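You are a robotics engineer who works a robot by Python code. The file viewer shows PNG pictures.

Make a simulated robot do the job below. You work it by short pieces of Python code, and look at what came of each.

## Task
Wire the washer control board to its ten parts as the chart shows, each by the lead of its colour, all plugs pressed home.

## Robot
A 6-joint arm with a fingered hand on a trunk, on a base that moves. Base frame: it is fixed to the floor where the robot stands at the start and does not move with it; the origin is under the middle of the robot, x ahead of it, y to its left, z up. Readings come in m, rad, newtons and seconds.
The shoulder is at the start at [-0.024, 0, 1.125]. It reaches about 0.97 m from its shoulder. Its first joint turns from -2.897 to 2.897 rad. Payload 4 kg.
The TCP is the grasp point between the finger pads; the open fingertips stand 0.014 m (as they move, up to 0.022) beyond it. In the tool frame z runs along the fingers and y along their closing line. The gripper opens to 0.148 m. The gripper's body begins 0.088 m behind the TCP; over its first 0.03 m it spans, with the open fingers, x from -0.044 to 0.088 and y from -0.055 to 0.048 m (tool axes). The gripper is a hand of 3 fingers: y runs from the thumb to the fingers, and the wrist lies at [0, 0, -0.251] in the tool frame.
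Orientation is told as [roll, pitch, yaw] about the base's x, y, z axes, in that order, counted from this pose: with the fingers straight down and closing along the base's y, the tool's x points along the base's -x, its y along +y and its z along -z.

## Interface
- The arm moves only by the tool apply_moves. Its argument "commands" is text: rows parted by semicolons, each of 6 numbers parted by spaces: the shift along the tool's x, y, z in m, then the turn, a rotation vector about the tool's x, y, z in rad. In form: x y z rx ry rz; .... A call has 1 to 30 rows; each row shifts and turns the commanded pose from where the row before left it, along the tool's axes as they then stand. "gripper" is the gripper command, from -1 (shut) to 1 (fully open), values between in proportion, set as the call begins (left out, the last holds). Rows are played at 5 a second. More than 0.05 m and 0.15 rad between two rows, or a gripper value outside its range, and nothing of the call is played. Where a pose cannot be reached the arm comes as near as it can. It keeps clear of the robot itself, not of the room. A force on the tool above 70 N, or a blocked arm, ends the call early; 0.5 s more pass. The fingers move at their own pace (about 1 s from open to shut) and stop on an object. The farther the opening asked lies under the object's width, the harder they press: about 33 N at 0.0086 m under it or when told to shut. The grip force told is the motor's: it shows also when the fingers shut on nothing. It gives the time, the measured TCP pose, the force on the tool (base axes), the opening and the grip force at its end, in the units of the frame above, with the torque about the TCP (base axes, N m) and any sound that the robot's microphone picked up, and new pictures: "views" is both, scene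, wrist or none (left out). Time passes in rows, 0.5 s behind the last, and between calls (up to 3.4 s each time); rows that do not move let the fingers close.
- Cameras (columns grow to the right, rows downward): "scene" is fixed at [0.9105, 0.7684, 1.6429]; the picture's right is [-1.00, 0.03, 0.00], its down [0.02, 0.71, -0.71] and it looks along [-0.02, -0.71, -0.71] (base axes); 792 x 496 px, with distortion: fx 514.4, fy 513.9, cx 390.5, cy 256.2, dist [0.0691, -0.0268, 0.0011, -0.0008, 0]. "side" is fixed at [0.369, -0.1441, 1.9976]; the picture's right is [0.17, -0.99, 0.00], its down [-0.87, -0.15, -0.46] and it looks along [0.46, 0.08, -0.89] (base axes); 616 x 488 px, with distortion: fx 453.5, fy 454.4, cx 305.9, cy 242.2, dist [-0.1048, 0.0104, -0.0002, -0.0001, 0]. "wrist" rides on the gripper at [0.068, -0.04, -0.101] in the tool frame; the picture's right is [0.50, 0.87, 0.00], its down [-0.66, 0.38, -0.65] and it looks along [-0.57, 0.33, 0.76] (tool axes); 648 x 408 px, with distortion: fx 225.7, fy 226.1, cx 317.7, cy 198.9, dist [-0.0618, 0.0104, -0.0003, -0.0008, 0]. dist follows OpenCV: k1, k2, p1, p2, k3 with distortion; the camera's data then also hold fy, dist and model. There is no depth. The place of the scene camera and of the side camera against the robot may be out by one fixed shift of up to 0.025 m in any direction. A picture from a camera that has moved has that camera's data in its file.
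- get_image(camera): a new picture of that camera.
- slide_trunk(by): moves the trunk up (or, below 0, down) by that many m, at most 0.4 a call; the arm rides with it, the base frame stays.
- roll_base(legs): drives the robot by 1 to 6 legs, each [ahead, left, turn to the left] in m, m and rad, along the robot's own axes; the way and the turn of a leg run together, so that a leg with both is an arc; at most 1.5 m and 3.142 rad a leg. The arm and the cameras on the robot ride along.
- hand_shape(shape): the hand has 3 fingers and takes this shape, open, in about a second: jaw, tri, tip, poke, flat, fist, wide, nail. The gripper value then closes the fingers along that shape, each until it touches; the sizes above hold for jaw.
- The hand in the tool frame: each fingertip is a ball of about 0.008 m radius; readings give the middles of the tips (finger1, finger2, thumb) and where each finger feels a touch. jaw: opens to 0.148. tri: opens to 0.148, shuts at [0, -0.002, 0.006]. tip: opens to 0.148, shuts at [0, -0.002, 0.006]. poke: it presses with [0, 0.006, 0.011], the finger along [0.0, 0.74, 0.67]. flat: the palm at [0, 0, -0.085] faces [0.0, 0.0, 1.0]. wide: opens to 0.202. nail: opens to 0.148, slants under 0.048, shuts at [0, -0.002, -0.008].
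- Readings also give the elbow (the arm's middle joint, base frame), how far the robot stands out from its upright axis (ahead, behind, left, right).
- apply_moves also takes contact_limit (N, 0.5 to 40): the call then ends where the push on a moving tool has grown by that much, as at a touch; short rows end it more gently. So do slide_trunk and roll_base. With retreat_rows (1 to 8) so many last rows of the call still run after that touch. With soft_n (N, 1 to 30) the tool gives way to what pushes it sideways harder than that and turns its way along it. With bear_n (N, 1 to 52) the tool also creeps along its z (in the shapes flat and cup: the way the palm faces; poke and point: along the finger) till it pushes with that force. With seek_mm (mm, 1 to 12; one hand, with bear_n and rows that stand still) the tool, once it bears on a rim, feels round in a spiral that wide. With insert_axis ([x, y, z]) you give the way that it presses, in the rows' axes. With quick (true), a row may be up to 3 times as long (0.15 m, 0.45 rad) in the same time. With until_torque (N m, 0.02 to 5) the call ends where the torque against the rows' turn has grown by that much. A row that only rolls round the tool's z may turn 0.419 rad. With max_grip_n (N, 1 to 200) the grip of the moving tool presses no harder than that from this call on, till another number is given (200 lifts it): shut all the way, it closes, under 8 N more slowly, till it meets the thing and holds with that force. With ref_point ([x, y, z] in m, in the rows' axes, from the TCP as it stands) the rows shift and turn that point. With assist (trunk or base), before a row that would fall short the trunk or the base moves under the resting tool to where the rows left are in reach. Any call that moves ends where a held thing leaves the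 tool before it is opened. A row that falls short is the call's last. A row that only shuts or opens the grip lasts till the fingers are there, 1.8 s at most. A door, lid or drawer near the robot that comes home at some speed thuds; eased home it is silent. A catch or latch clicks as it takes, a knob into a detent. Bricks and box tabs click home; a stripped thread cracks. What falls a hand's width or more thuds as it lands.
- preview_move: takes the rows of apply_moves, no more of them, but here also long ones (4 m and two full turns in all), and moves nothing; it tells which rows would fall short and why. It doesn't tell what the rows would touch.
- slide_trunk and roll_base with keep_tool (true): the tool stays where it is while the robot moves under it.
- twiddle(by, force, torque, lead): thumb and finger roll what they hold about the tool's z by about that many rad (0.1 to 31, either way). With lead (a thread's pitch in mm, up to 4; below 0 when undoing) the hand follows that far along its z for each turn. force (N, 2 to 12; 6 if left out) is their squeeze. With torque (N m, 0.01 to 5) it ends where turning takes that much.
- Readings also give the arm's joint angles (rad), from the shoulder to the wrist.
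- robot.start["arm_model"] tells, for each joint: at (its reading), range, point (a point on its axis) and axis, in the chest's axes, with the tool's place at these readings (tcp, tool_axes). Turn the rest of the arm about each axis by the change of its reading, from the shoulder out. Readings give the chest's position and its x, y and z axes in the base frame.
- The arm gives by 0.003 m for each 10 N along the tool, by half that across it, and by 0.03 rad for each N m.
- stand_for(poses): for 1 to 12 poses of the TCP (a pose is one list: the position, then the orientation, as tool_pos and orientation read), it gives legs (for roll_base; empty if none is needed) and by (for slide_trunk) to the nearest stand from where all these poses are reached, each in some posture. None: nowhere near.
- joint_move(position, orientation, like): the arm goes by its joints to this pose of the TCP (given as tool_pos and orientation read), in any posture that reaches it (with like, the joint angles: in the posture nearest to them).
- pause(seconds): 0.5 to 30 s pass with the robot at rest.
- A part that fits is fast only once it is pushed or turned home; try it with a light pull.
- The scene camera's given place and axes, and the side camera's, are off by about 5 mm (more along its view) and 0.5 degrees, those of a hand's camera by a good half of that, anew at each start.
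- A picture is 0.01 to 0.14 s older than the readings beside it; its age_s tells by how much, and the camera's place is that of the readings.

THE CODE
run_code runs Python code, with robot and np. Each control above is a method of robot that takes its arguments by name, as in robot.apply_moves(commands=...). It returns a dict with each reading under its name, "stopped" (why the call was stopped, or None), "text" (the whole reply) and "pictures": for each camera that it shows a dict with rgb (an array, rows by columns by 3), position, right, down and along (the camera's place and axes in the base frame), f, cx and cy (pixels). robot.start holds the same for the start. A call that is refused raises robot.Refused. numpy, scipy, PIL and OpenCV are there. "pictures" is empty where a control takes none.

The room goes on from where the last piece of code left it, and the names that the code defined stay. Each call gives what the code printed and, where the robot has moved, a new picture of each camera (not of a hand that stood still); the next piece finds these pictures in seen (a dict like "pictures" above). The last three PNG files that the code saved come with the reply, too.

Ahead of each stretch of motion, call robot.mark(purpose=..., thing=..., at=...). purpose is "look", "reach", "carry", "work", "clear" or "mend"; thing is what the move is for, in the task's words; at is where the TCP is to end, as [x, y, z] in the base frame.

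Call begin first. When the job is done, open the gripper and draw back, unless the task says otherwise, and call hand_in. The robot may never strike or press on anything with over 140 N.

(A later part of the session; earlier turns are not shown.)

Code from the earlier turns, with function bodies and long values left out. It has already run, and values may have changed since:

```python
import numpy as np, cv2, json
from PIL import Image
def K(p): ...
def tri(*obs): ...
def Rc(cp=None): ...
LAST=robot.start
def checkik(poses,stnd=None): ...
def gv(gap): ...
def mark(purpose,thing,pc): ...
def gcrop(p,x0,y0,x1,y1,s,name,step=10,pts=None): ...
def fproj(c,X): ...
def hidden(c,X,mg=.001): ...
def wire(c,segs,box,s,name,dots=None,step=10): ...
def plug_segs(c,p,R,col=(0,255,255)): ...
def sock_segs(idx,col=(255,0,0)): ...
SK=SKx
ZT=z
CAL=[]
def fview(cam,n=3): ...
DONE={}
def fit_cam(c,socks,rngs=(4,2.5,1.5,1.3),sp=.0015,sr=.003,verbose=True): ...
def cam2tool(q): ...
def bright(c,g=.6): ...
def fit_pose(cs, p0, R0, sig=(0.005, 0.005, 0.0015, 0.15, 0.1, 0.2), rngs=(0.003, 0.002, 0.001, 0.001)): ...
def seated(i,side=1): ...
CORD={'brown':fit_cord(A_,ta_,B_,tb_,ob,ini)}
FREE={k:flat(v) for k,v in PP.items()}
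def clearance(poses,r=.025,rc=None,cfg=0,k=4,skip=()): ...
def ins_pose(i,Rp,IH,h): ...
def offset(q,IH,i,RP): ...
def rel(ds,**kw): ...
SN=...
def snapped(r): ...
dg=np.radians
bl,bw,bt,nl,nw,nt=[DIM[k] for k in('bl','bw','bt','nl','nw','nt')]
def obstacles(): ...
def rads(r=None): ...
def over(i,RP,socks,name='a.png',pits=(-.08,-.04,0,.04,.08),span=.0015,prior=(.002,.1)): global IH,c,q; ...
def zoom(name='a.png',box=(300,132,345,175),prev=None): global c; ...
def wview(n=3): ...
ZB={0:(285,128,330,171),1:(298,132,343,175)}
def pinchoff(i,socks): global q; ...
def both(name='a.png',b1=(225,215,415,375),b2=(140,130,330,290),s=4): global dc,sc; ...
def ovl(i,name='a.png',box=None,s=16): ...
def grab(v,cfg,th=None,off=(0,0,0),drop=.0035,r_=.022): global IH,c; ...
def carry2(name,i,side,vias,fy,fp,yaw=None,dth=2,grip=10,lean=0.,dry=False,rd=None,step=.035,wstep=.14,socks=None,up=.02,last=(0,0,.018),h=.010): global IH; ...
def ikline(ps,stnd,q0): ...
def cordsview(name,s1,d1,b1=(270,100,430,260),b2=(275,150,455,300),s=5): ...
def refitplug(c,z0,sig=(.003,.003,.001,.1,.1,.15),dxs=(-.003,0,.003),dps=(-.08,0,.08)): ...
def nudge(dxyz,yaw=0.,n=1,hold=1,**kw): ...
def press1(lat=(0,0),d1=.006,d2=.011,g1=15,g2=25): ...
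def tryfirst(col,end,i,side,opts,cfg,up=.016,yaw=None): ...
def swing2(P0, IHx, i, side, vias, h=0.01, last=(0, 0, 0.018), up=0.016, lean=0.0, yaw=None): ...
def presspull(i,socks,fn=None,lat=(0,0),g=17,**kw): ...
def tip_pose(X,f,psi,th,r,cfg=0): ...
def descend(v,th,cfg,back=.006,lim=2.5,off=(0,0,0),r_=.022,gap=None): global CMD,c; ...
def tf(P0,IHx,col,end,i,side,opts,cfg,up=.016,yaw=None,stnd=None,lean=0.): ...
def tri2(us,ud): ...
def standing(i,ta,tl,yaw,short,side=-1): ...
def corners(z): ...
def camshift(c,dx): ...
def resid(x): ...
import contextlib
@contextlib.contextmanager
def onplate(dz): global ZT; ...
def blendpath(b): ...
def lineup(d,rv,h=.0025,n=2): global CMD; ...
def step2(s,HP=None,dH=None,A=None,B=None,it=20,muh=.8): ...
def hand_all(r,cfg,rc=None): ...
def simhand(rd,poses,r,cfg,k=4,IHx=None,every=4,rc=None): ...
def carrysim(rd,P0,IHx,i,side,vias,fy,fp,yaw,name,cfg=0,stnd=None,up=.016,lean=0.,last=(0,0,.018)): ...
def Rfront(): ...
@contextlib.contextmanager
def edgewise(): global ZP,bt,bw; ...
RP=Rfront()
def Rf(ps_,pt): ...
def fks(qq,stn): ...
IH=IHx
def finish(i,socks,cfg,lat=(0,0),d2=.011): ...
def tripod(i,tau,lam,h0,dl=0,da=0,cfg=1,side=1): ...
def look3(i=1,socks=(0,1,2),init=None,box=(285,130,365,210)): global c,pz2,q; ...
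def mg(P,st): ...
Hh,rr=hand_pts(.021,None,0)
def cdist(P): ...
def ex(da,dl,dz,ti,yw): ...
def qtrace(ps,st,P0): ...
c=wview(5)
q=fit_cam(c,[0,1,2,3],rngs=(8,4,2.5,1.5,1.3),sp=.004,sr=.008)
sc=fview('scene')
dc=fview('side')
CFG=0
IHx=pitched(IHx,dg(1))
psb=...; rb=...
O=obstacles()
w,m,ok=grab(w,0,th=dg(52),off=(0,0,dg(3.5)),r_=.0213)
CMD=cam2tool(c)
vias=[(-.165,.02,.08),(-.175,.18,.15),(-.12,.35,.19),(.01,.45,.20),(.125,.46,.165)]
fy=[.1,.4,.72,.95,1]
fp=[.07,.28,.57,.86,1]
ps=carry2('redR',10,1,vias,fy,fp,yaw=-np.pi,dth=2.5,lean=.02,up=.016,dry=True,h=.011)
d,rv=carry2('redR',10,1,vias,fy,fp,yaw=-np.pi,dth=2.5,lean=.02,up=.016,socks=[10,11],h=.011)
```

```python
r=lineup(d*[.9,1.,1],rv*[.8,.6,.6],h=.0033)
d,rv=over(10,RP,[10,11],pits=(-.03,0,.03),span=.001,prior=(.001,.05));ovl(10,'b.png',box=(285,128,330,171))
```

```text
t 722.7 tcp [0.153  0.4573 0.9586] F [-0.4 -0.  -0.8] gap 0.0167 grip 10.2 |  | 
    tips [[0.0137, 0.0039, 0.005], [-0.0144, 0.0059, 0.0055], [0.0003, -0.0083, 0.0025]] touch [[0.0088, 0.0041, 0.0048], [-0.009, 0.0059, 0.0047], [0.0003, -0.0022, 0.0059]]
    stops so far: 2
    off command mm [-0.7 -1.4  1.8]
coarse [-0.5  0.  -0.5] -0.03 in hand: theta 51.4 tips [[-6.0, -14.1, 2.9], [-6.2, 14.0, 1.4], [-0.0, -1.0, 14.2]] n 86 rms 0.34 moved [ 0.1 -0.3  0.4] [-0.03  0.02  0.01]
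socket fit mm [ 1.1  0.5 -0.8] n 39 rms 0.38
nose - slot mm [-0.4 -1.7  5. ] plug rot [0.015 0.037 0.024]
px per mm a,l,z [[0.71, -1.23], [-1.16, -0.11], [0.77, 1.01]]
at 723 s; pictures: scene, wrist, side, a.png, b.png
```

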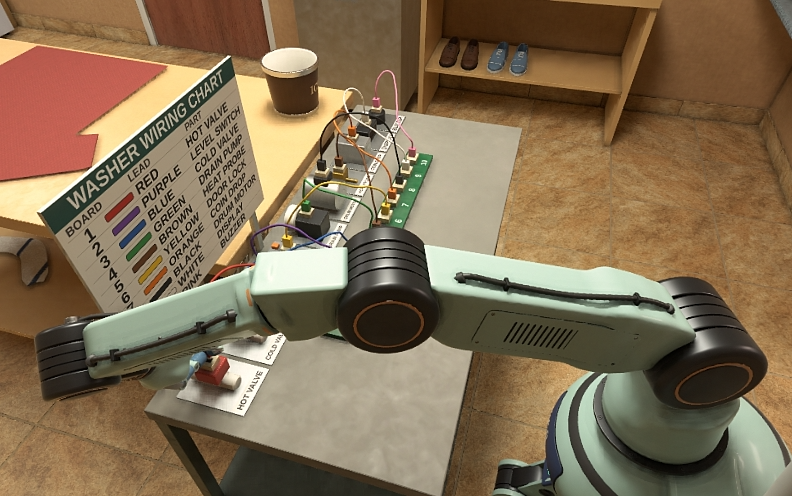

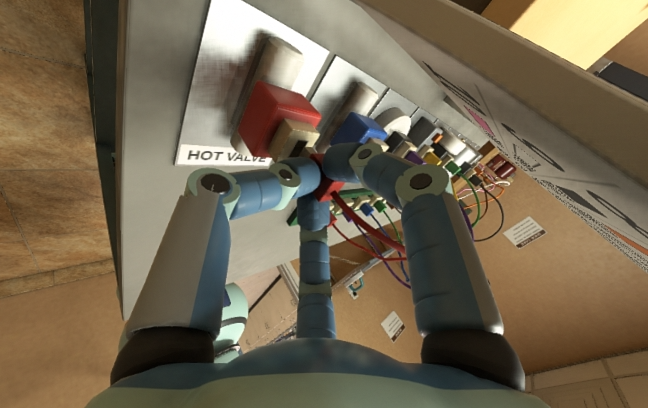

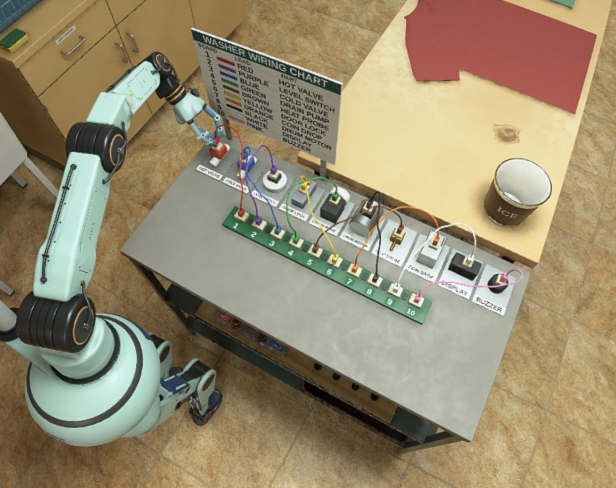

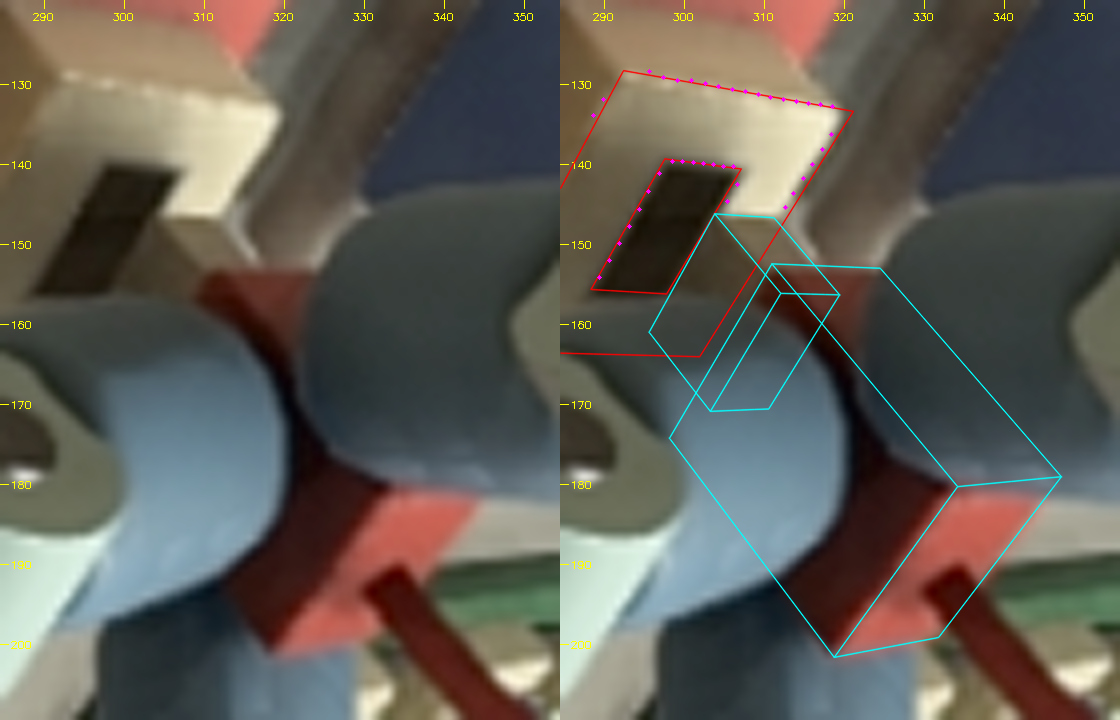

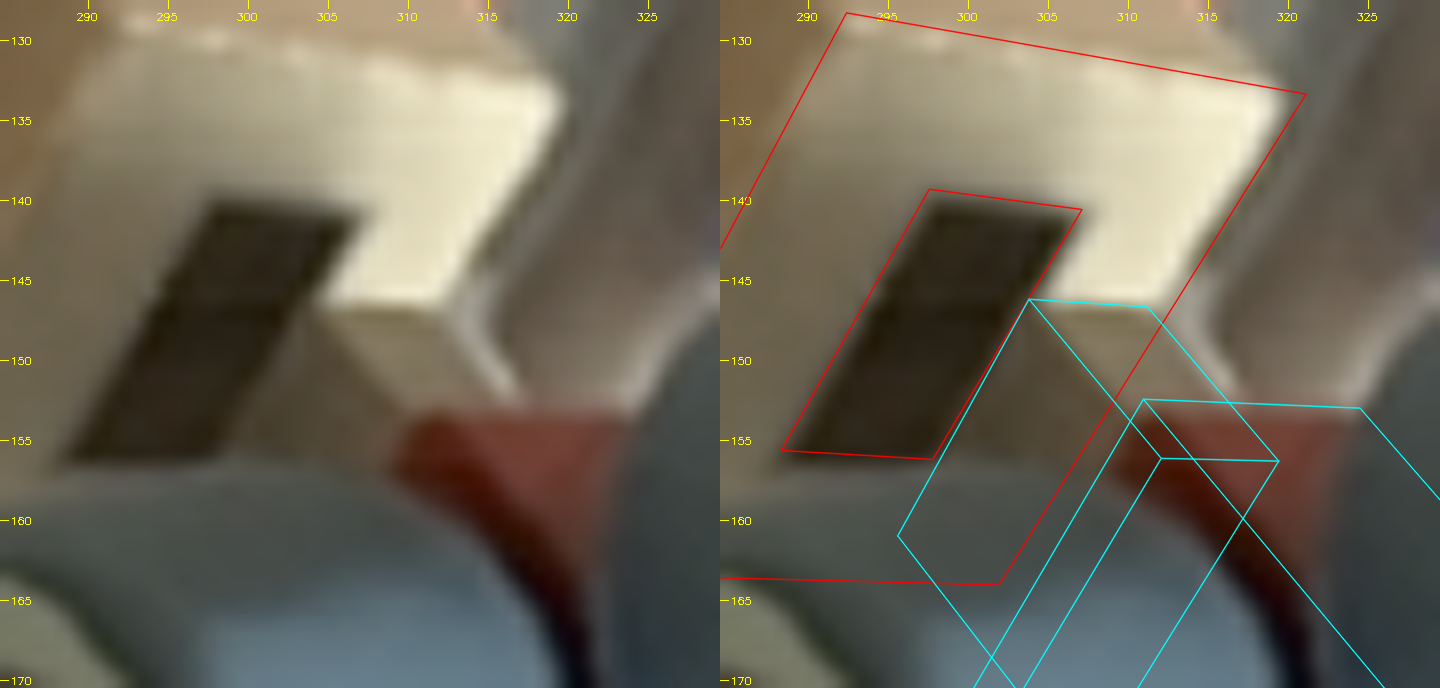

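```python
mark('work','red lead, plug into hot valve',CMD[0]+[0,.0015,-.013])
r=rel([[.0003,.0014,-.0016]]+[[0,0,-.0016]]*6,contact_limit=3.5);print(rads())
zoom(box=ZB[CFG]);pinchoff(10,[10,11]);offset(q,IH,10,RP)
```

```text
t 724.2 tcp [0.1534 0.4579 0.9544] F [-0.8 -0.1  0.7] gap 0.0168 grip 10.2 | stopped in row 5: the force on the tool changed by as much as was aske | 
    tips [[0.0137, 0.0039, 0.005], [-0.0143, 0.0037, 0.004], [0.0003, -0.0083, 0.0025]] touch [[0.0096, 0.004, 0.0055], [-0.009, 0.0036, 0.0048], [0.0005, -0.0022, 0.0053]]
    stops so far: 2
    off command mm [0. 0. 0.]
r [14.2 14.8  8.3] touch [1, 1, 1]
socket fit mm [ 2.6  2.2 -0.7] n 23 rms 0.39
pinch - slot mm [ 1.7  4.5 26.9] hand tilt 37.7
nose - slot mm [ 1.1  1.4 -0.1] plug rot [0.016 0.038 0.025]
at 724 s; pictures: scene, wrist, side, a.png
```

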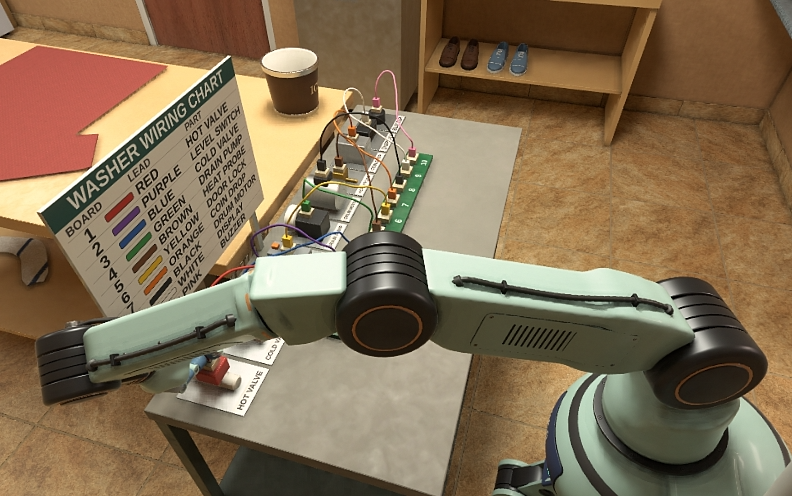

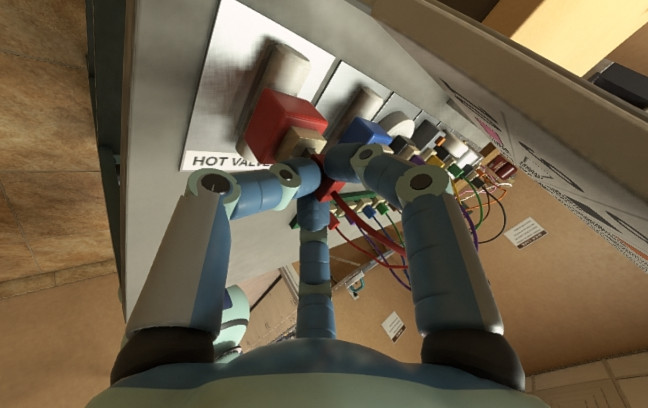

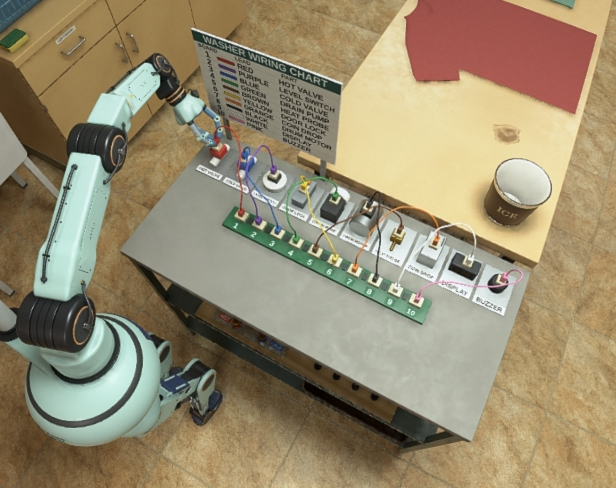

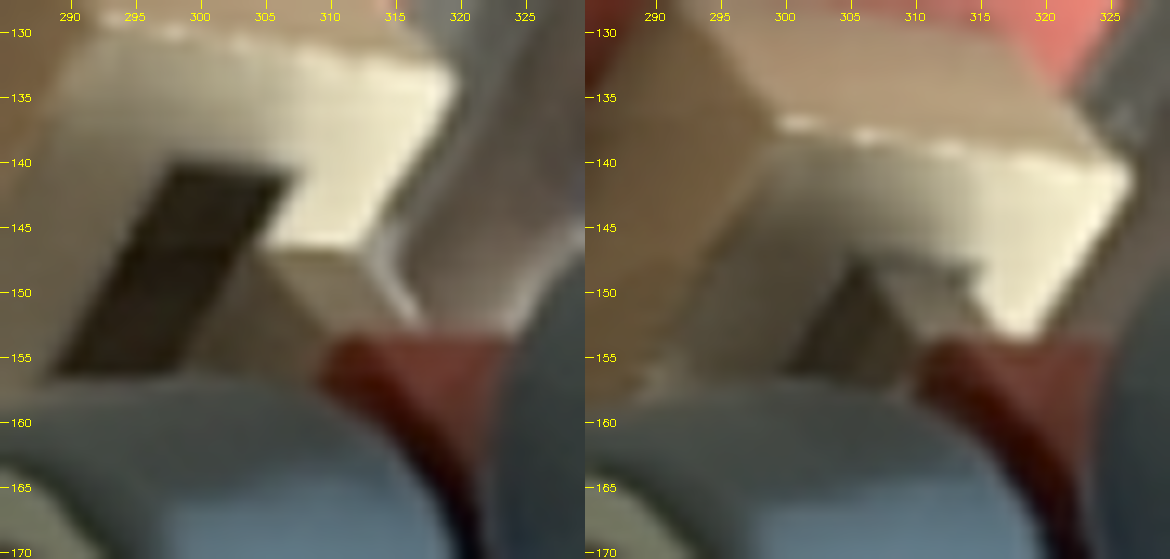

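```python
r=rel([[-.0007,-.001,0]]+[[0,0,-.0014]]*4,contact_limit=4.5);print(rads())
zoom(box=ZB[CFG]);pinchoff(10,[10,11]);offset(q,IH,10,RP)
```

```text
t 725.6 tcp [0.1529 0.4564 0.9528] F [0.7 1.2 1.8] gap 0.0177 grip 10.5 | stopped in row 4: the force on the tool changed by as much as was aske | 
    tips [[0.0137, 0.0039, 0.005], [-0.0143, 0.0037, 0.004], [0.0007, -0.0069, 0.0011]] touch [[0.009, 0.0039, 0.005], [-0.0091, 0.0042, 0.0041], [-0.0001, -0.0011, 0.0059]]
    stops so far: 2
    off command mm [0. 0. 0.]
r [14.2 14.8  6.9] touch [1, 1, 1]
socket fit mm [ 2.5  1.9 -0.1] n 26 rms 0.46
pinch - slot mm [ 1.4  2.9 26.2] hand tilt 37.7
nose - slot mm [ 0.8 -0.2 -0.8] plug rot [0.016 0.039 0.025]
at 726 s; pictures: scene, wrist, side, a.png
```

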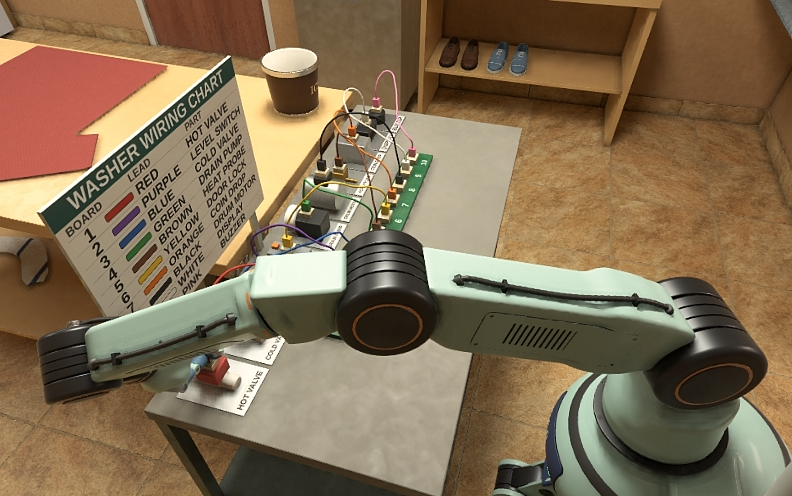

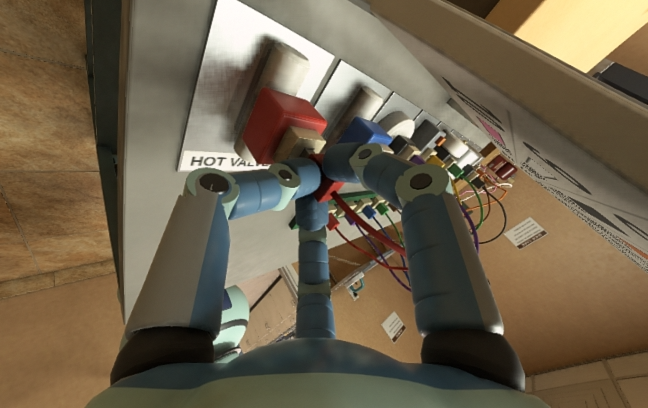

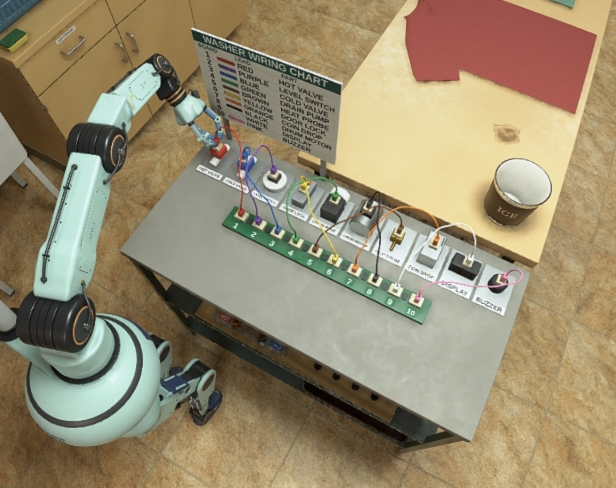

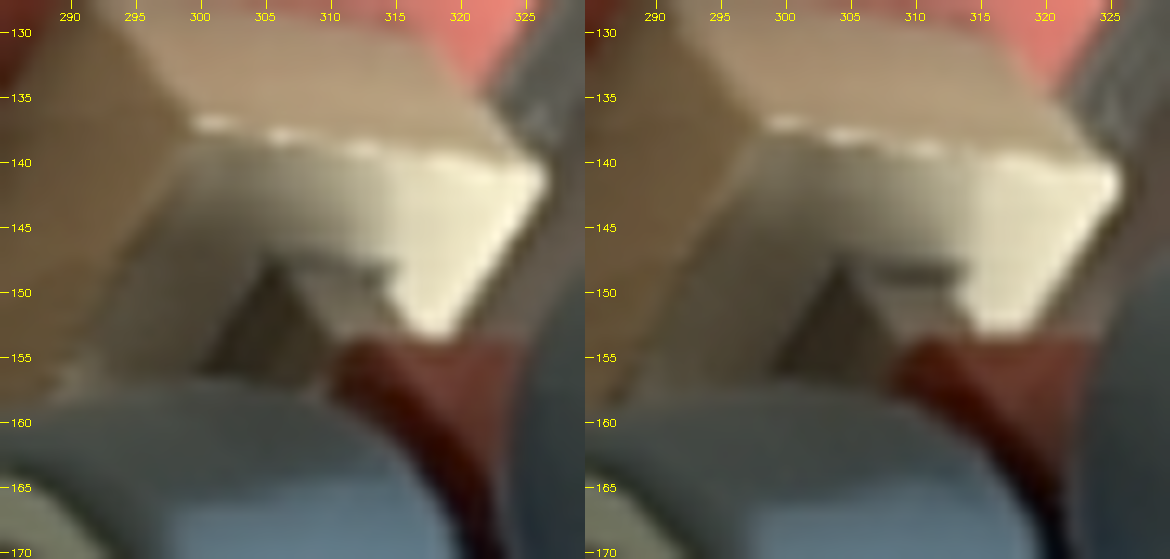

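```python
r=rel([[0,.0004,-.002],[0,0,-.002]],gripper=gv(.007),max_grip_n=17);print('snap',snapped(r),rads())
zoom('b.png',box=ZB[CFG]);m_=pinchoff(10,[10,11]);offset(q,IH,10,RP)
F=Rc().T@np.array(LAST['wrist_force'])
if not snapped(r) and F[2]<9 and np.hypot(F[0],F[1])<3.5: ok=finish(10,[10,11],0,lat=(0,0),d2=.0105);print(ok)
```

```text
t 726.4 tcp [0.1529 0.4566 0.9514] F [0.9 2.9 6.2] gap 0.0177 grip 17.1 |  | 
    tips [[0.0141, 0.0045, 0.0037], [-0.0145, 0.0032, 0.0042], [0.0, -0.0061, 0.0002]] touch [[0.0086, 0.0041, 0.0037], [-0.0093, 0.0039, 0.004], [-0.0008, -0.0041, 0.0071]]
    stops so far: 2
    off command mm [ 0.  -0.2  2.6]
snap False r [14.8 14.8  6.1] touch [1, 1, 1]
socket fit mm [2.2 2.4 0. ] n 25 rms 0.48
pinch - slot mm [ 1.7  3.9 25.8] hand tilt 37.6
nose - slot mm [ 1.1  0.6 -1.7] plug rot [0.018 0.035 0.026]
t 727.3 tcp [0.1532 0.4606 0.9433] F [ 0.9  3.7 12.3] gap 0.0172 grip 29.9 |  | snap
    tips [[0.0127, 0.0042, 0.0039], [-0.0145, 0.0032, 0.0042], [-0.0002, -0.0031, -0.0007]] touch [[0.0087, 0.0041, 0.0046], [-0.0094, 0.004, 0.0048], [0.0005, -0.0015, 0.0056]]
    heard: snap
    stops so far: 2
    off command mm [0.3 3.8 5. ]
snap True r [13.4 14.8  3.1] touch [1, 1, 1]
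t 728.7 tcp [0.1525 0.458  0.9454] F [0.4 3.8 1.1] gap 0.0163 grip 17.0 |  | 
    tips [[0.0142, 0.0036, 0.0045], [-0.0145, 0.0032, 0.0042], [0.0004, -0.005, -0.0003]] touch [[0.0086, 0.0045, 0.0034], [-0.0094, 0.0036, 0.0041], [0.0003, -0.0018, 0.0058]]
    stops so far: 2
    off command mm [-0.4  1.3 -0.3]
r [14.6 14.8  5. ] touch [1, 1, 1]
t 729.8 tcp [0.1526 0.4584 0.9454] F [-0.8  3.  -2.9] gap 0.0161 grip 16.6 |  | 
    tips [[0.0132, 0.0024, 0.0048], [-0.0145, 0.0032, 0.0042], [0.0005, -0.005, 0.0016]] touch [[0.0094, 0.003, 0.0038], [-0.009, 0.0038, 0.0027], [-0.0005, -0.0028, 0.0068]]
    stops so far: 2
    off command mm [-0.3  1.6 -2.7]
socket fit mm [ 1.9 -0.3 -1.1] n 14 rms 0.37
pinch - slot mm [ 0.5  2.9 17.3] hand tilt 37.4
True
at 730 s; pictures: scene, wrist, side, b.png, a.png
```

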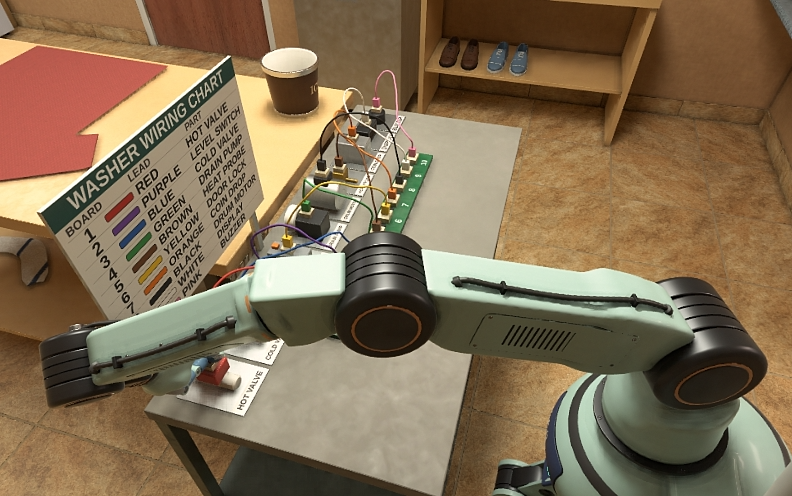

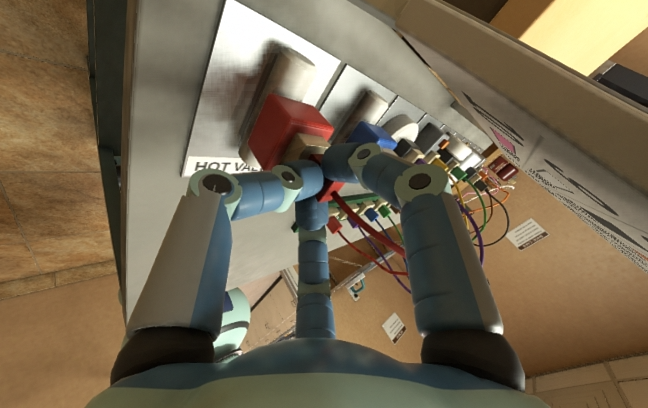

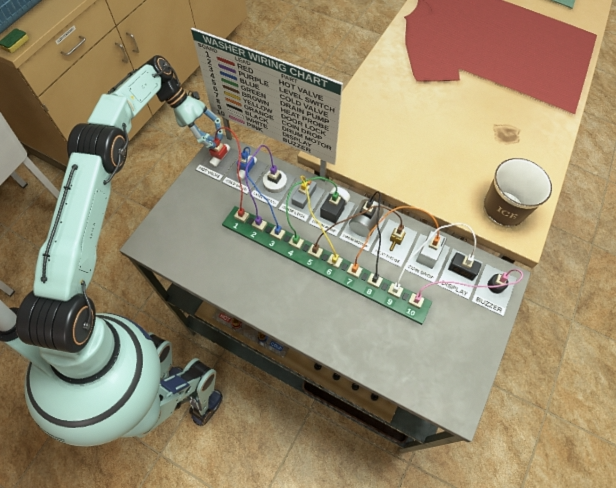

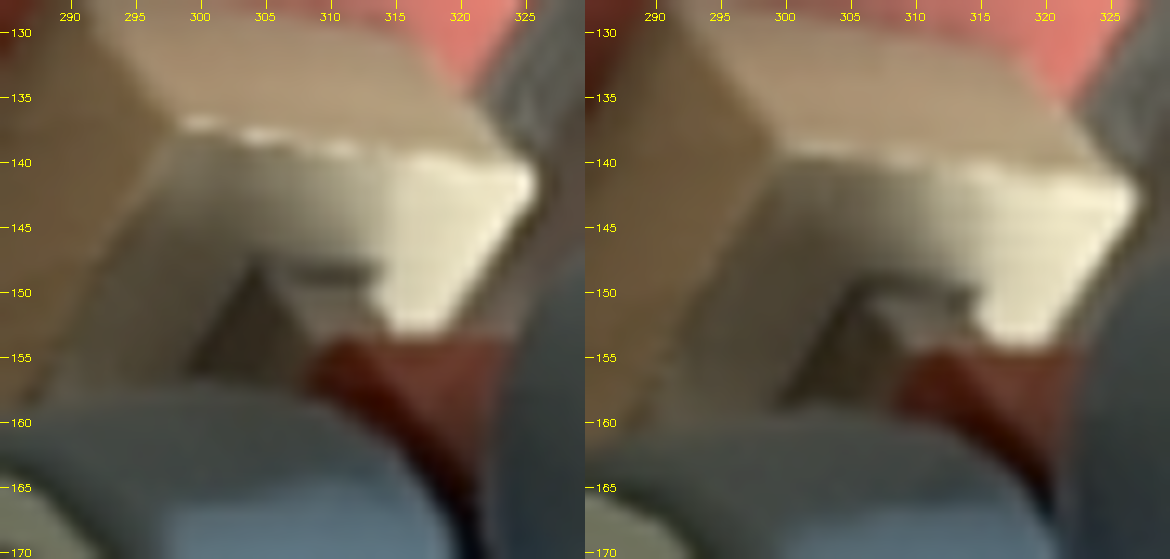

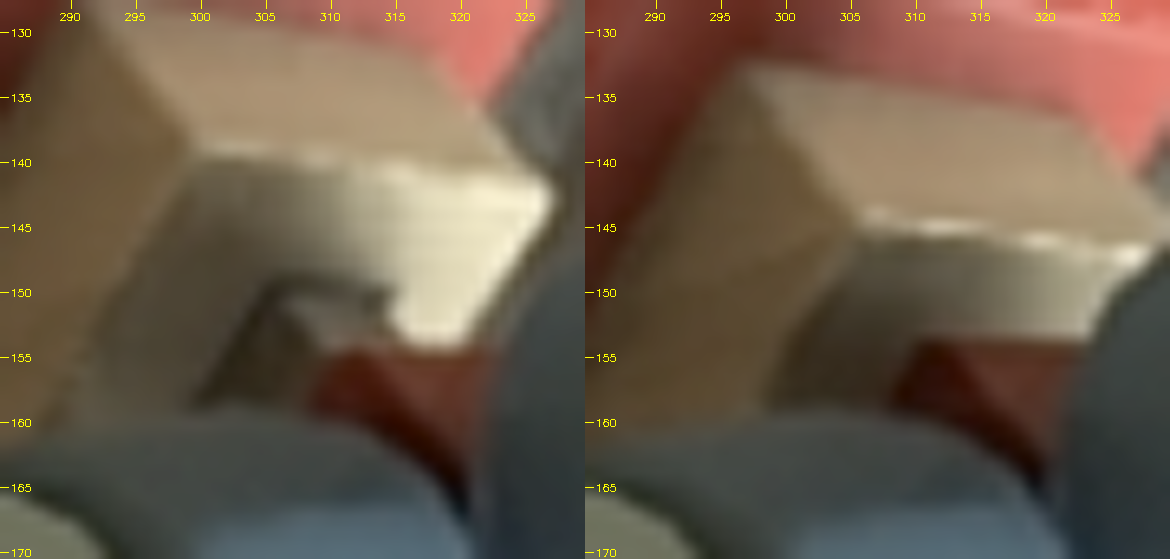

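```python
DONE[10]='red';FREE.pop('redR',None)
ds=[[0,0,.002],[0,.003,.008],[-.002,.008,.014],[-.005,.010,.018],[-.006,.008,.014]]
ps=[(CMD[0]+np.sum(ds[:k+1],0),CMD[1]) for k in range(len(ds))];CORD['red']=rb.curve();print(checkik(ps),clearance(ps,r=.0215,cfg=0,k=5))
assert not checkik(ps).startswith('unreach')
mark('clear','red plug',ps[-1][0]);r=rel(ds+[[0,0,0]],gripper=gv(.027))
c=wview(8);q=fit_cam(c,[10,11,12,13],sp=.002,sr=.005)
u=fproj(q,np.array([SK[10],SK[11],SK[12],SK[13]]));print(u)
x0,y0=int(u[0,0])-28,int(u[0,1])-22;box=(x0,y0,x0+140,y0+70)
segs=sock_segs([10,11,12,13])
for i in(10,11,12,13): segs+=plug_segs(q,*seated(i))
Image.fromarray(np.vstack([gcrop(dict(q,rgb=bright(q,.7)),*box,10,None,10),wire(dict(q,rgb=bright(q,.7)),segs,box,10,None,step=10)])).save('a.png')
```

```text
margin 0.41 reach 0.703 jump 0.04 [((1.6, 0, 0), 'plug10'), ((1.9, 0, 24), 'sock10'), ((7.4, 0, 24), 'part10'), ((8.2, 1, 12), 'cord red'), ((16.6, 0, 8), 'chart')]
t 731.2 tcp [0.1399 0.4858 1.0013] F [ 1.   0.4 -0.2] gap 0.0275 grip 0.1 |  | 
    stops so far: 2
    off command mm [ 0.1 -0.  -2.8]
cam fit mm [ 1.2181  2.549  -0.4447] rot [-0.0049  0.0002 -0.0033] n 155 rms 0.85
[[307.1564 101.651 ]
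 [370.887  121.7596]
 [400.696  128.7558]
 [419.335  133.5072]]
at 731 s; pictures: scene, wrist, side, a.png
```

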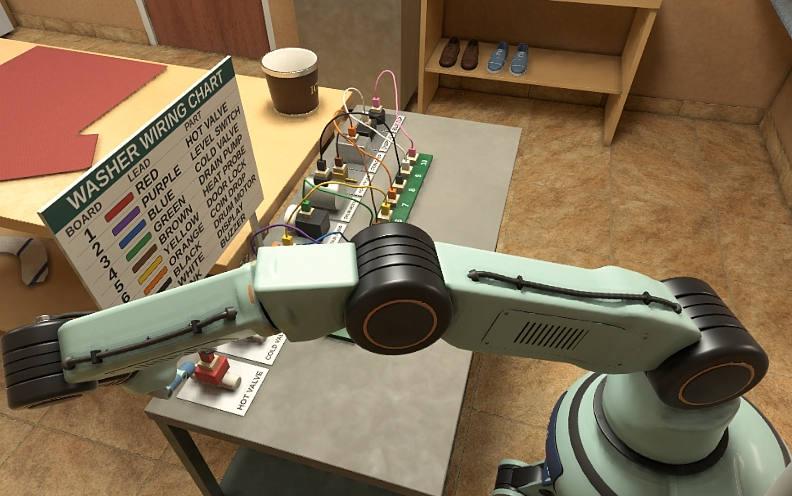

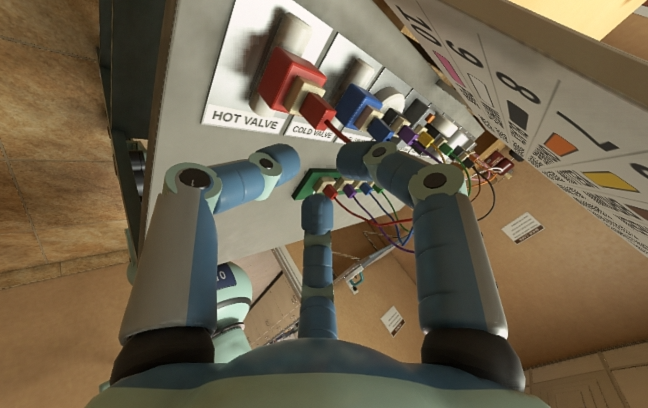

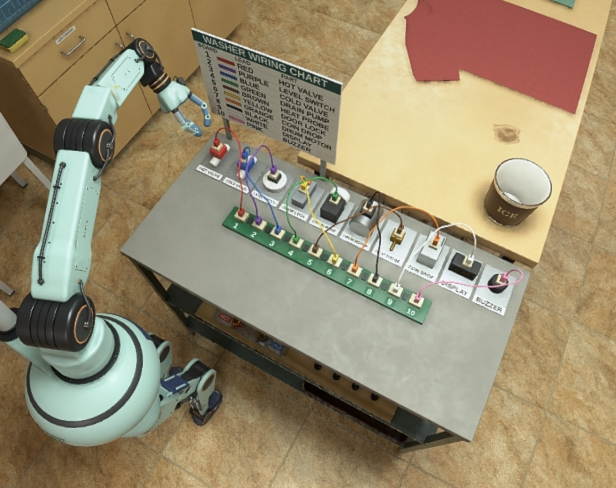

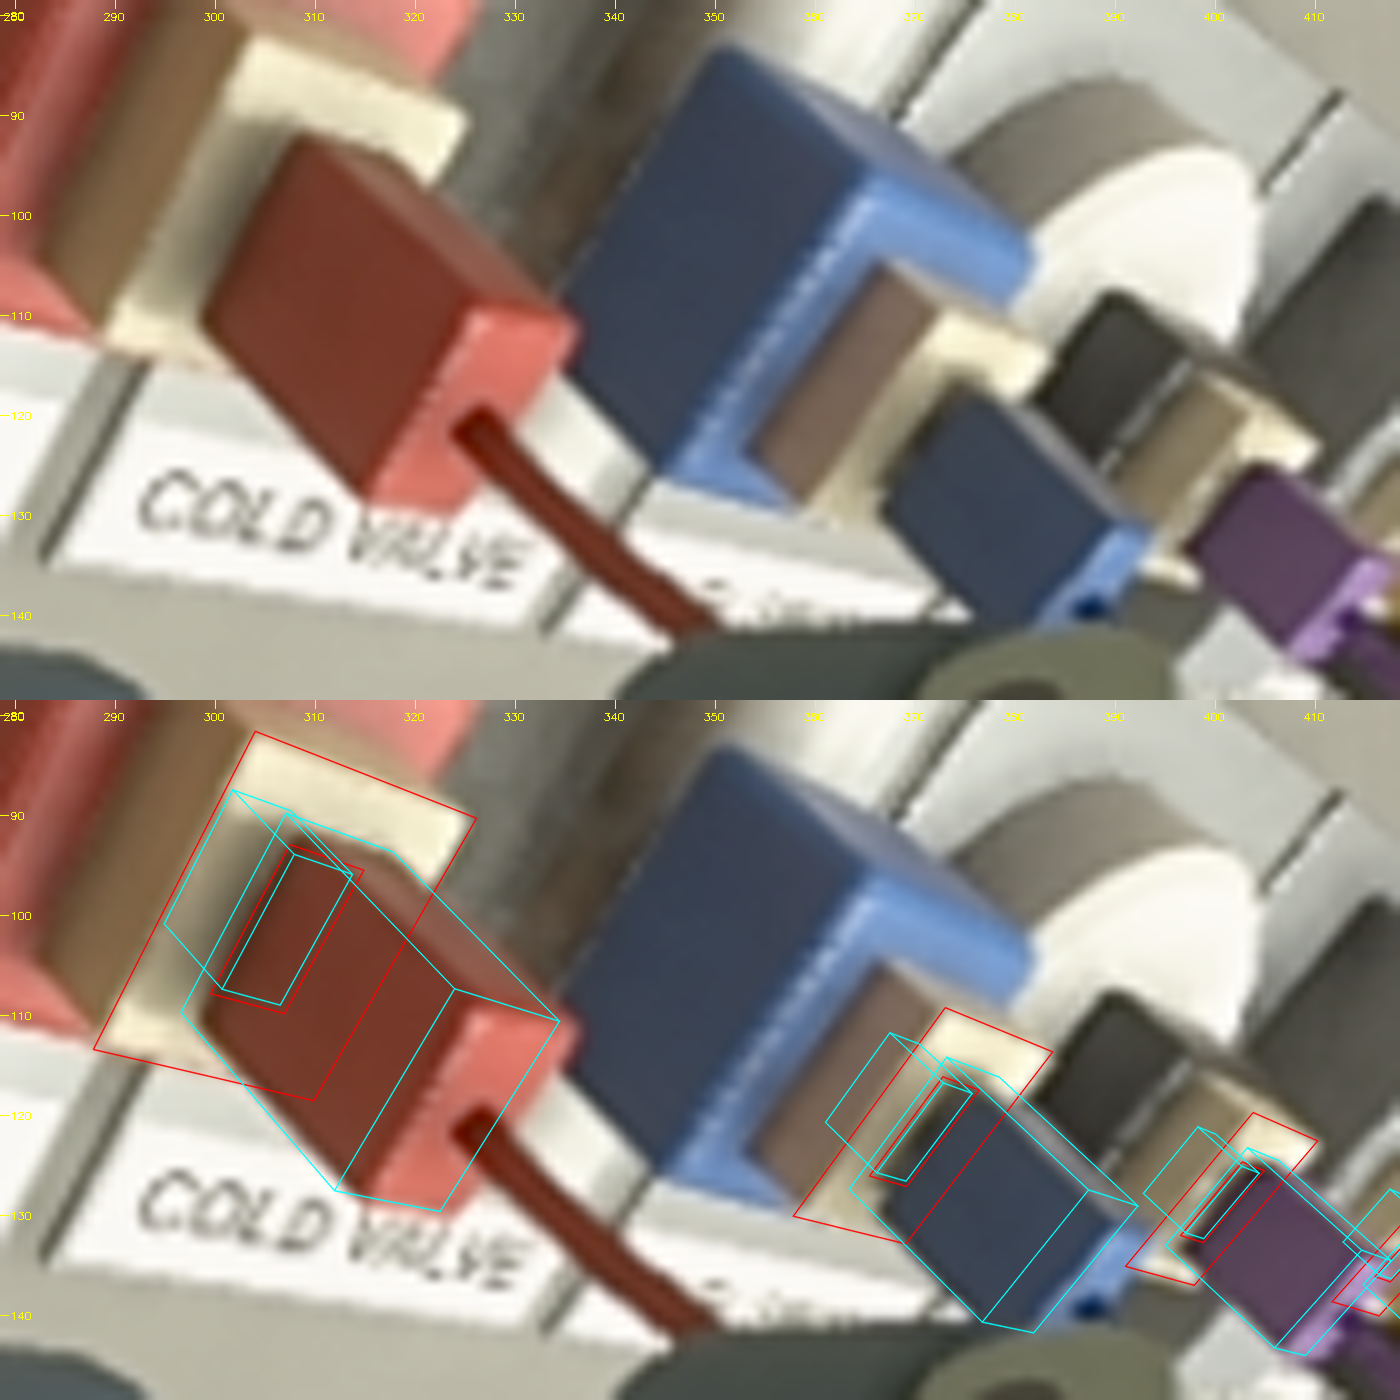

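```python
dc=fview('side',8);c=wview(12);q=fit_cam(c,[10,11,12,13],sp=.002,sr=.005)
for i,ss in((10,[10,11]),(11,[10,11,12]),(12,[11,12,13])):
    qq=fit_cam(q,[i],sp=.001,sr=.002,verbose=False)
    for s0_ in(.002,.004):
      for ks in([qq],[qq,fit_cam(dc,ss,sp=.002,sr=.004,verbose=False)]):
        with contextlib.redirect_stdout(None): z=fit_pose(ks,*standing(i,0,0,0,s0_),sig=(.0005,.0005,.003,.04,.05,.05),rngs=(.002,.0015,.001,.001))
        n_=z[0]+z[1][:,0]*(bl/2+nl)-SK[i];print('   ',SN[i],len(ks),'short %.1f'%((n_[2]+nl)*1e3),np.round(np.degrees(-z[1][:2,0]),1))
Image.fromarray(np.hstack([gcrop(dict(q,rgb=bright(q,.55)),285,78,340,133,10,None,10),gcrop(dict(q,rgb=bright(q,.55)),355,102,397,144,13,None,10)[:546],gcrop(dict(q,rgb=bright(q,.55)),388,113,422,147,16,None,10)[:544]][:1])).save('b.png')
ims=[cv2.resize(gcrop(dict(q,rgb=bright(q,.55)),*b,10,None,10),(560,560),interpolation=cv2.INTER_CUBIC) for b in((285,78,340,133),(355,102,397,144),(388,113,422,147))];Image.fromarray(np.hstack(ims)).save('b.png')
```

```text
cam fit mm [ 1.2406  2.6115 -0.34  ] rot [-0.0047  0.0003 -0.0033] n 155 rms 0.85
    the hot valve 1 short 2.1 [ 0.9 -4.9]
    the hot valve 2 short 2.4 [ 0.7 -4. ]
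    the hot valve 1 short 2.1 [ 1.  -4.9]
    the hot valve 2 short 3.4 [1.5 0.2]
    the cold valve 1 short 2.4 [-2.4  3.8]
    the cold valve 2 short 2.3 [-1.6  5.8]
    the cold valve 1 short 4.2 [-3.8 -2.3]
    the cold valve 2 short 4.0 [-4.  -1.4]
    the level switch 1 short 2.0 [-1.7  2.6]
    the level switch 2 short 2.0 [-1.2 -1.6]
    the level switch 1 short 5.2 [-2. -2.]
    the level switch 2 short 5.2 [-2.9 -3.1]
at 731 s; pictures: b.png
```

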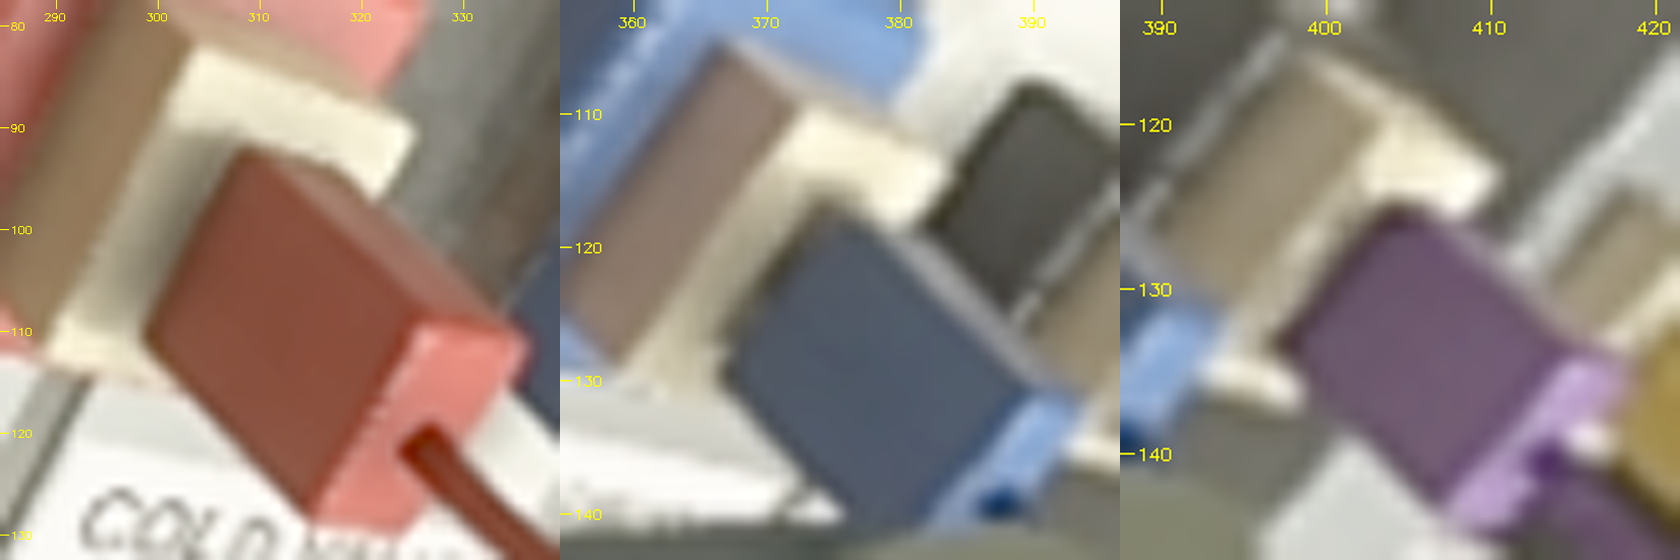

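```python
print(len(CAL))
best={}
for n,k in enumerate(CAL):
    if 'rgb' not in k: continue
    for i in range(20):
        X=SK[i]+[0,0,.008];d=X-k['position'];dist=np.linalg.norm(d)
        if d@k['along']<.04 or dist>.30: continue
        u=fproj(k,X[None])[0]
        if not(25<u[0]<620 and 20<u[1]<385): continue
        pts=X+np.array([[0,0,0],[0,0,.014],[0,0,-.008],[.012,0,-.008],[-.012,0,-.008],[0,.012,-.008],[0,-.012,-.008]])
        if hidden(k,pts,.001).any(): continue
        best.setdefault(i,[]).append((n,round(dist,2),int(np.degrees(np.arcsin(-d[2]/dist)))))
for i in range(20): print(i,SN[i],[b for b in best.get(i,[])][-14:])
print([(n,np.round(k['tool'][0]-[0,0,ZT],2).tolist()) for n,k in enumerate(CAL) if 'tool' in k][::6])
```

```text
286
0 board socket 1 [(138, np.float64(0.11), 52), (139, np.float64(0.11), 51), (140, np.float64(0.13), 52), (141, np.float64(0.13), 51), (249, np.float64(0.12), 54), (250, np.float64(0.12), 54), (251, np.float64(0.12), 53), (252, np.float64(0.12), 53), (253, np.float64(0.12), 55), (254, np.float64(0.13), 56), (255, np.float64(0.12), 56), (256, np.float64(0.13), 57), (273, np.float64(0.19), 40), (274, np.float64(0.19), 38)]
1 board socket 2 [(78, np.float64(0.13), 59), (85, np.float64(0.29), 38), (92, np.float64(0.27), 32), (93, np.float64(0.27), 32), (94, np.float64(0.27), 31), (95, np.float64(0.27), 31), (96, np.float64(0.27), 31), (129, np.float64(0.14), 37), (130, np.float64(0.09), 44), (140, np.float64(0.13), 57), (141, np.float64(0.12), 57), (171, np.float64(0.3), 20), (273, np.float64(0.23), 31), (274, np.float64(0.24), 30)]
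2 board socket 3 [(9, np.float64(0.15), 67), (27, np.float64(0.13), 57), (49, np.float64(0.22), 53), (166, np.float64(0.28), 22), (169, np.float64(0.3), 27), (170, np.float64(0.3), 27), (191, np.float64(0.12), 56), (273, np.float64(0.28), 25), (274, np.float64(0.29), 24)]
3 board socket 4 [(5, np.float64(0.11), 50), (9, np.float64(0.16), 58), (17, np.float64(0.09), 67), (18, np.float64(0.12), 71), (58, np.float64(0.28), 18), (59, np.float64(0.28), 17), (60, np.float64(0.28), 16), (190, np.float64(0.17), 45), (199, np.float64(0.21), 31)]
4 board socket 5 [(9, np.float64(0.2), 45), (10, np.float64(0.14), 64), (12, np.float64(0.15), 60), (15, np.float64(0.14), 65), (57, np.float64(0.26), 25), (67, np.float64(0.3), 32), (68, np.float64(0.3), 32), (84, np.float64(0.3), 37), (85, np.float64(0.28), 39), (126, np.float64(0.24), 30), (128, np.float64(0.28), 44)]
5 board socket 6 [(119, np.float64(0.18), 52), (199, np.float64(0.26), 24), (200, np.float64(0.23), 20), (201, np.float64(0.23), 19)]
6 board socket 7 [(58, np.float64(0.18), 28), (59, np.float64(0.18), 27), (112, np.float64(0.12), 58), (113, np.float64(0.12), 57), (114, np.float64(0.12), 57), (115, np.float64(0.11), 55), (116, np.float64(0.12), 56), (117, np.float64(0.12), 57), (118, np.float64(0.12), 57), (119, np.float64(0.16), 62), (199, np.float64(0.3), 20), (200, np.float64(0.27), 17), (201, np.float64(0.27), 16), (275, np.float64(0.26), 23)]
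7 board socket 8 [(13, np.float64(0.25), 62), (23, np.float64(0.15), 69), (79, np.float64(0.11), 73), (84, np.float64(0.28), 40), (111, np.float64(0.12), 55), (119, np.float64(0.16), 60), (257, np.float64(0.27), 23)]
8 board socket 9 [(23, np.float64(0.18), 50), (144, np.float64(0.29), 21), (145, np.float64(0.27), 17), (163, np.float64(0.11), 48), (230, np.float64(0.13), 43), (231, np.float64(0.13), 48), (232, np.float64(0.13), 45), (233, np.float64(0.12), 43), (234, np.float64(0.12), 42), (235, np.float64(0.12), 40)]
9 board socket 10 [(23, np.float64(0.22), 38), (33, np.float64(0.22), 30), (35, np.float64(0.22), 31), (145, np.float64(0.29), 16), (228, np.float64(0.26), 17), (229, np.float64(0.25), 17)]
10 the hot valve [(86, np.float64(0.11), 51), (87, np.float64(0.11), 51), (88, np.float64(0.11), 48), (89, np.float64(0.11), 48), (90, np.float64(0.11), 48), (91, np.float64(0.1), 47), (92, np.float64(0.13), 55), (93, np.float64(0.13), 55), (94, np.float64(0.12), 53), (95, np.float64(0.12), 53), (96, np.float64(0.13), 54), (284, np.float64(0.19), 42), (285, np.float64(0.19), 42)]
11 the cold valve [(249, np.float64(0.25), 14), (253, np.float64(0.25), 14), (256, np.float64(0.25), 15), (284, np.float64(0.26), 28), (285, np.float64(0.26), 28)]
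12 the level switch [(39, np.float64(0.24), 29), (124, np.float64(0.1), 47), (125, np.float64(0.1), 42), (126, np.float64(0.12), 50), (127, np.float64(0.11), 48), (128, np.float64(0.18), 63)]
13 the door lock [(137, np.float64(0.25), 15), (241, np.float64(0.28), 10), (242, np.float64(0.28), 9), (243, np.float64(0.28), 8), (244, np.float64(0.28), 8), (260, np.float64(0.11), 51), (261, np.float64(0.11), 51), (262, np.float64(0.11), 50), (263, np.float64(0.1), 47), (264, np.float64(0.1), 47), (269, np.float64(0.25), 12), (270, np.float64(0.24), 11), (271, np.float64(0.24), 10), (272, np.float64(0.24), 10)]
14 the drain pump [(45, np.float64(0.13), 33), (46, np.float64(0.14), 28), (47, np.float64(0.14), 28), (48, np.float64(0.14), 30), (49, np.float64(0.16), 58), (54, np.float64(0.14), 42), (130, np.float64(0.26), 5), (176, np.float64(0.15), 62), (177, np.float64(0.14), 63), (178, np.float64(0.14), 63), (179, np.float64(0.14), 63), (180, np.float64(0.14), 62), (181, np.float64(0.14), 61), (182, np.float64(0.13), 60)]
15 the drum motor [(22, np.float64(0.11), 7), (23, np.float64(0.17), 21), (36, np.float64(0.09), 37), (37, np.float64(0.08), 35), (38, np.float64(0.08), 32), (39, np.float64(0.13), 34), (49, np.float64(0.16), 38), (50, np.float64(0.09), 33), (51, np.float64(0.09), 28), (52, np.float64(0.09), 32), (53, np.float64(0.09), 31), (54, np.float64(0.09), 36), (55, np.float64(0.09), 32), (56, np.float64(0.1), 36)]
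16 the heat probe [(115, np.float64(0.24), 18), (116, np.float64(0.24), 19), (117, np.float64(0.24), 19), (118, np.float64(0.24), 19), (164, np.float64(0.25), 13), (165, np.float64(0.24), 11), (176, np.float64(0.26), 35), (186, np.float64(0.28), 12), (230, np.float64(0.26), 15), (231, np.float64(0.26), 17), (232, np.float64(0.26), 16), (233, np.float64(0.25), 14), (234, np.float64(0.26), 13), (235, np.float64(0.26), 13)]
17 the coin drop [(19, np.float64(0.21), 18), (20, np.float64(0.2), 16), (21, np.float64(0.2), 15), (22, np.float64(0.2), 12), (202, np.float64(0.25), 9), (203, np.float64(0.25), 6), (204, np.float64(0.25), 6), (205, np.float64(0.25), 4)]
18 the display [(155, np.float64(0.12), 55), (156, np.float64(0.11), 55), (157, np.float64(0.1), 53), (158, np.float64(0.1), 53), (230, np.float64(0.3), 11), (231, np.float64(0.29), 13)]
19 the buzzer [(195, np.float64(0.1), 53), (196, np.float64(0.1), 51), (197, np.float64(0.1), 51), (198, np.float64(0.1), 48), (216, np.float64(0.15), 38), (217, np.float64(0.15), 36), (218, np.float64(0.13), 31), (219, np.float64(0.12), 30)]
[(0, [-0.07, 0.43, 0.05]), (6, [-0.0, 0.04, 0.05]), (12, [-0.13, 0.01, 0.06]), (18, [-0.1, 0.13, 0.06]), (24, [-0.11, -0.04, 0.05]), (30, [-0.0, 0.11, 0.04]), (36, [0.15, 0.03, 0.1]), (42, [0.19, 0.08, 0.07]), (48, [0.18, 0.09, 0.07]), (54, [0.15, 0.04, 0.09]), (60, [-0.09, -0.08, 0.02]), (66, [-0.04, 0.21, 0.11]), (72, [-0.0, 0.13, 0.05]), (78, [-0.0, 0.16, 0.05]), (84, [-0.15, -0.03, 0.12]), (90, [0.15, 0.36, 0.09]), (96, [0.15, 0.36, 0.09]), (102, [-0.23, 0.05, 0.02]), (108, [0.0, -0.04, 0.04]), (114, [0.0, -0.03, 0.05]), (120, [-0.23, 0.18, 0.05]), (126, [0.15, 0.16, 0.07]), (132, [-0.06, 0.28, 0.03]), (138, [-0.0, 0.16, 0.05]), (144, [-0.18, -0.15, 0.05]), (150, [-0.0, -0.1, 0.04]), (156, [0.15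, -0.26, 0.1]), (162, [-0.19, -0.42, 0.02]), (168, [-0.2, 0.12, 0.02]), (174, [-0.19, 0.14, 0.02]), (180, [0.15, -0.04, 0.13]), (186, [-0.0, -0.22, 0.06]), (192, [-0.14, 0.05, 0.05]), (198, [0.15, -0.36, 0.07]), (204, [0.0, -0.28, 0.05]), (210, [0.15, -0.46, 0.07]), (216, [0.16, -0.47, 0.07]), (222, [0.15, -0.46, 0.07]), (228, [0.06, -0.42, 0.02]), (234, [-0.01, -0.27, 0.05]), (240, [0.0, 0.22, 0.05]), (246, [-0.0, 0.22, 0.04]), (252, [0.0, 0.21, 0.04]), (258, [-0.16, -0.09, 0.02]), (264, [0.15, 0.24, 0.07]), (270, [0.0, 0.28, 0.05]), (276, [-0.16, -0.03, 0.02]), (282, [0.15, 0.46, 0.09])]
at 731 s; pictures: none, as the robot has not moved
```

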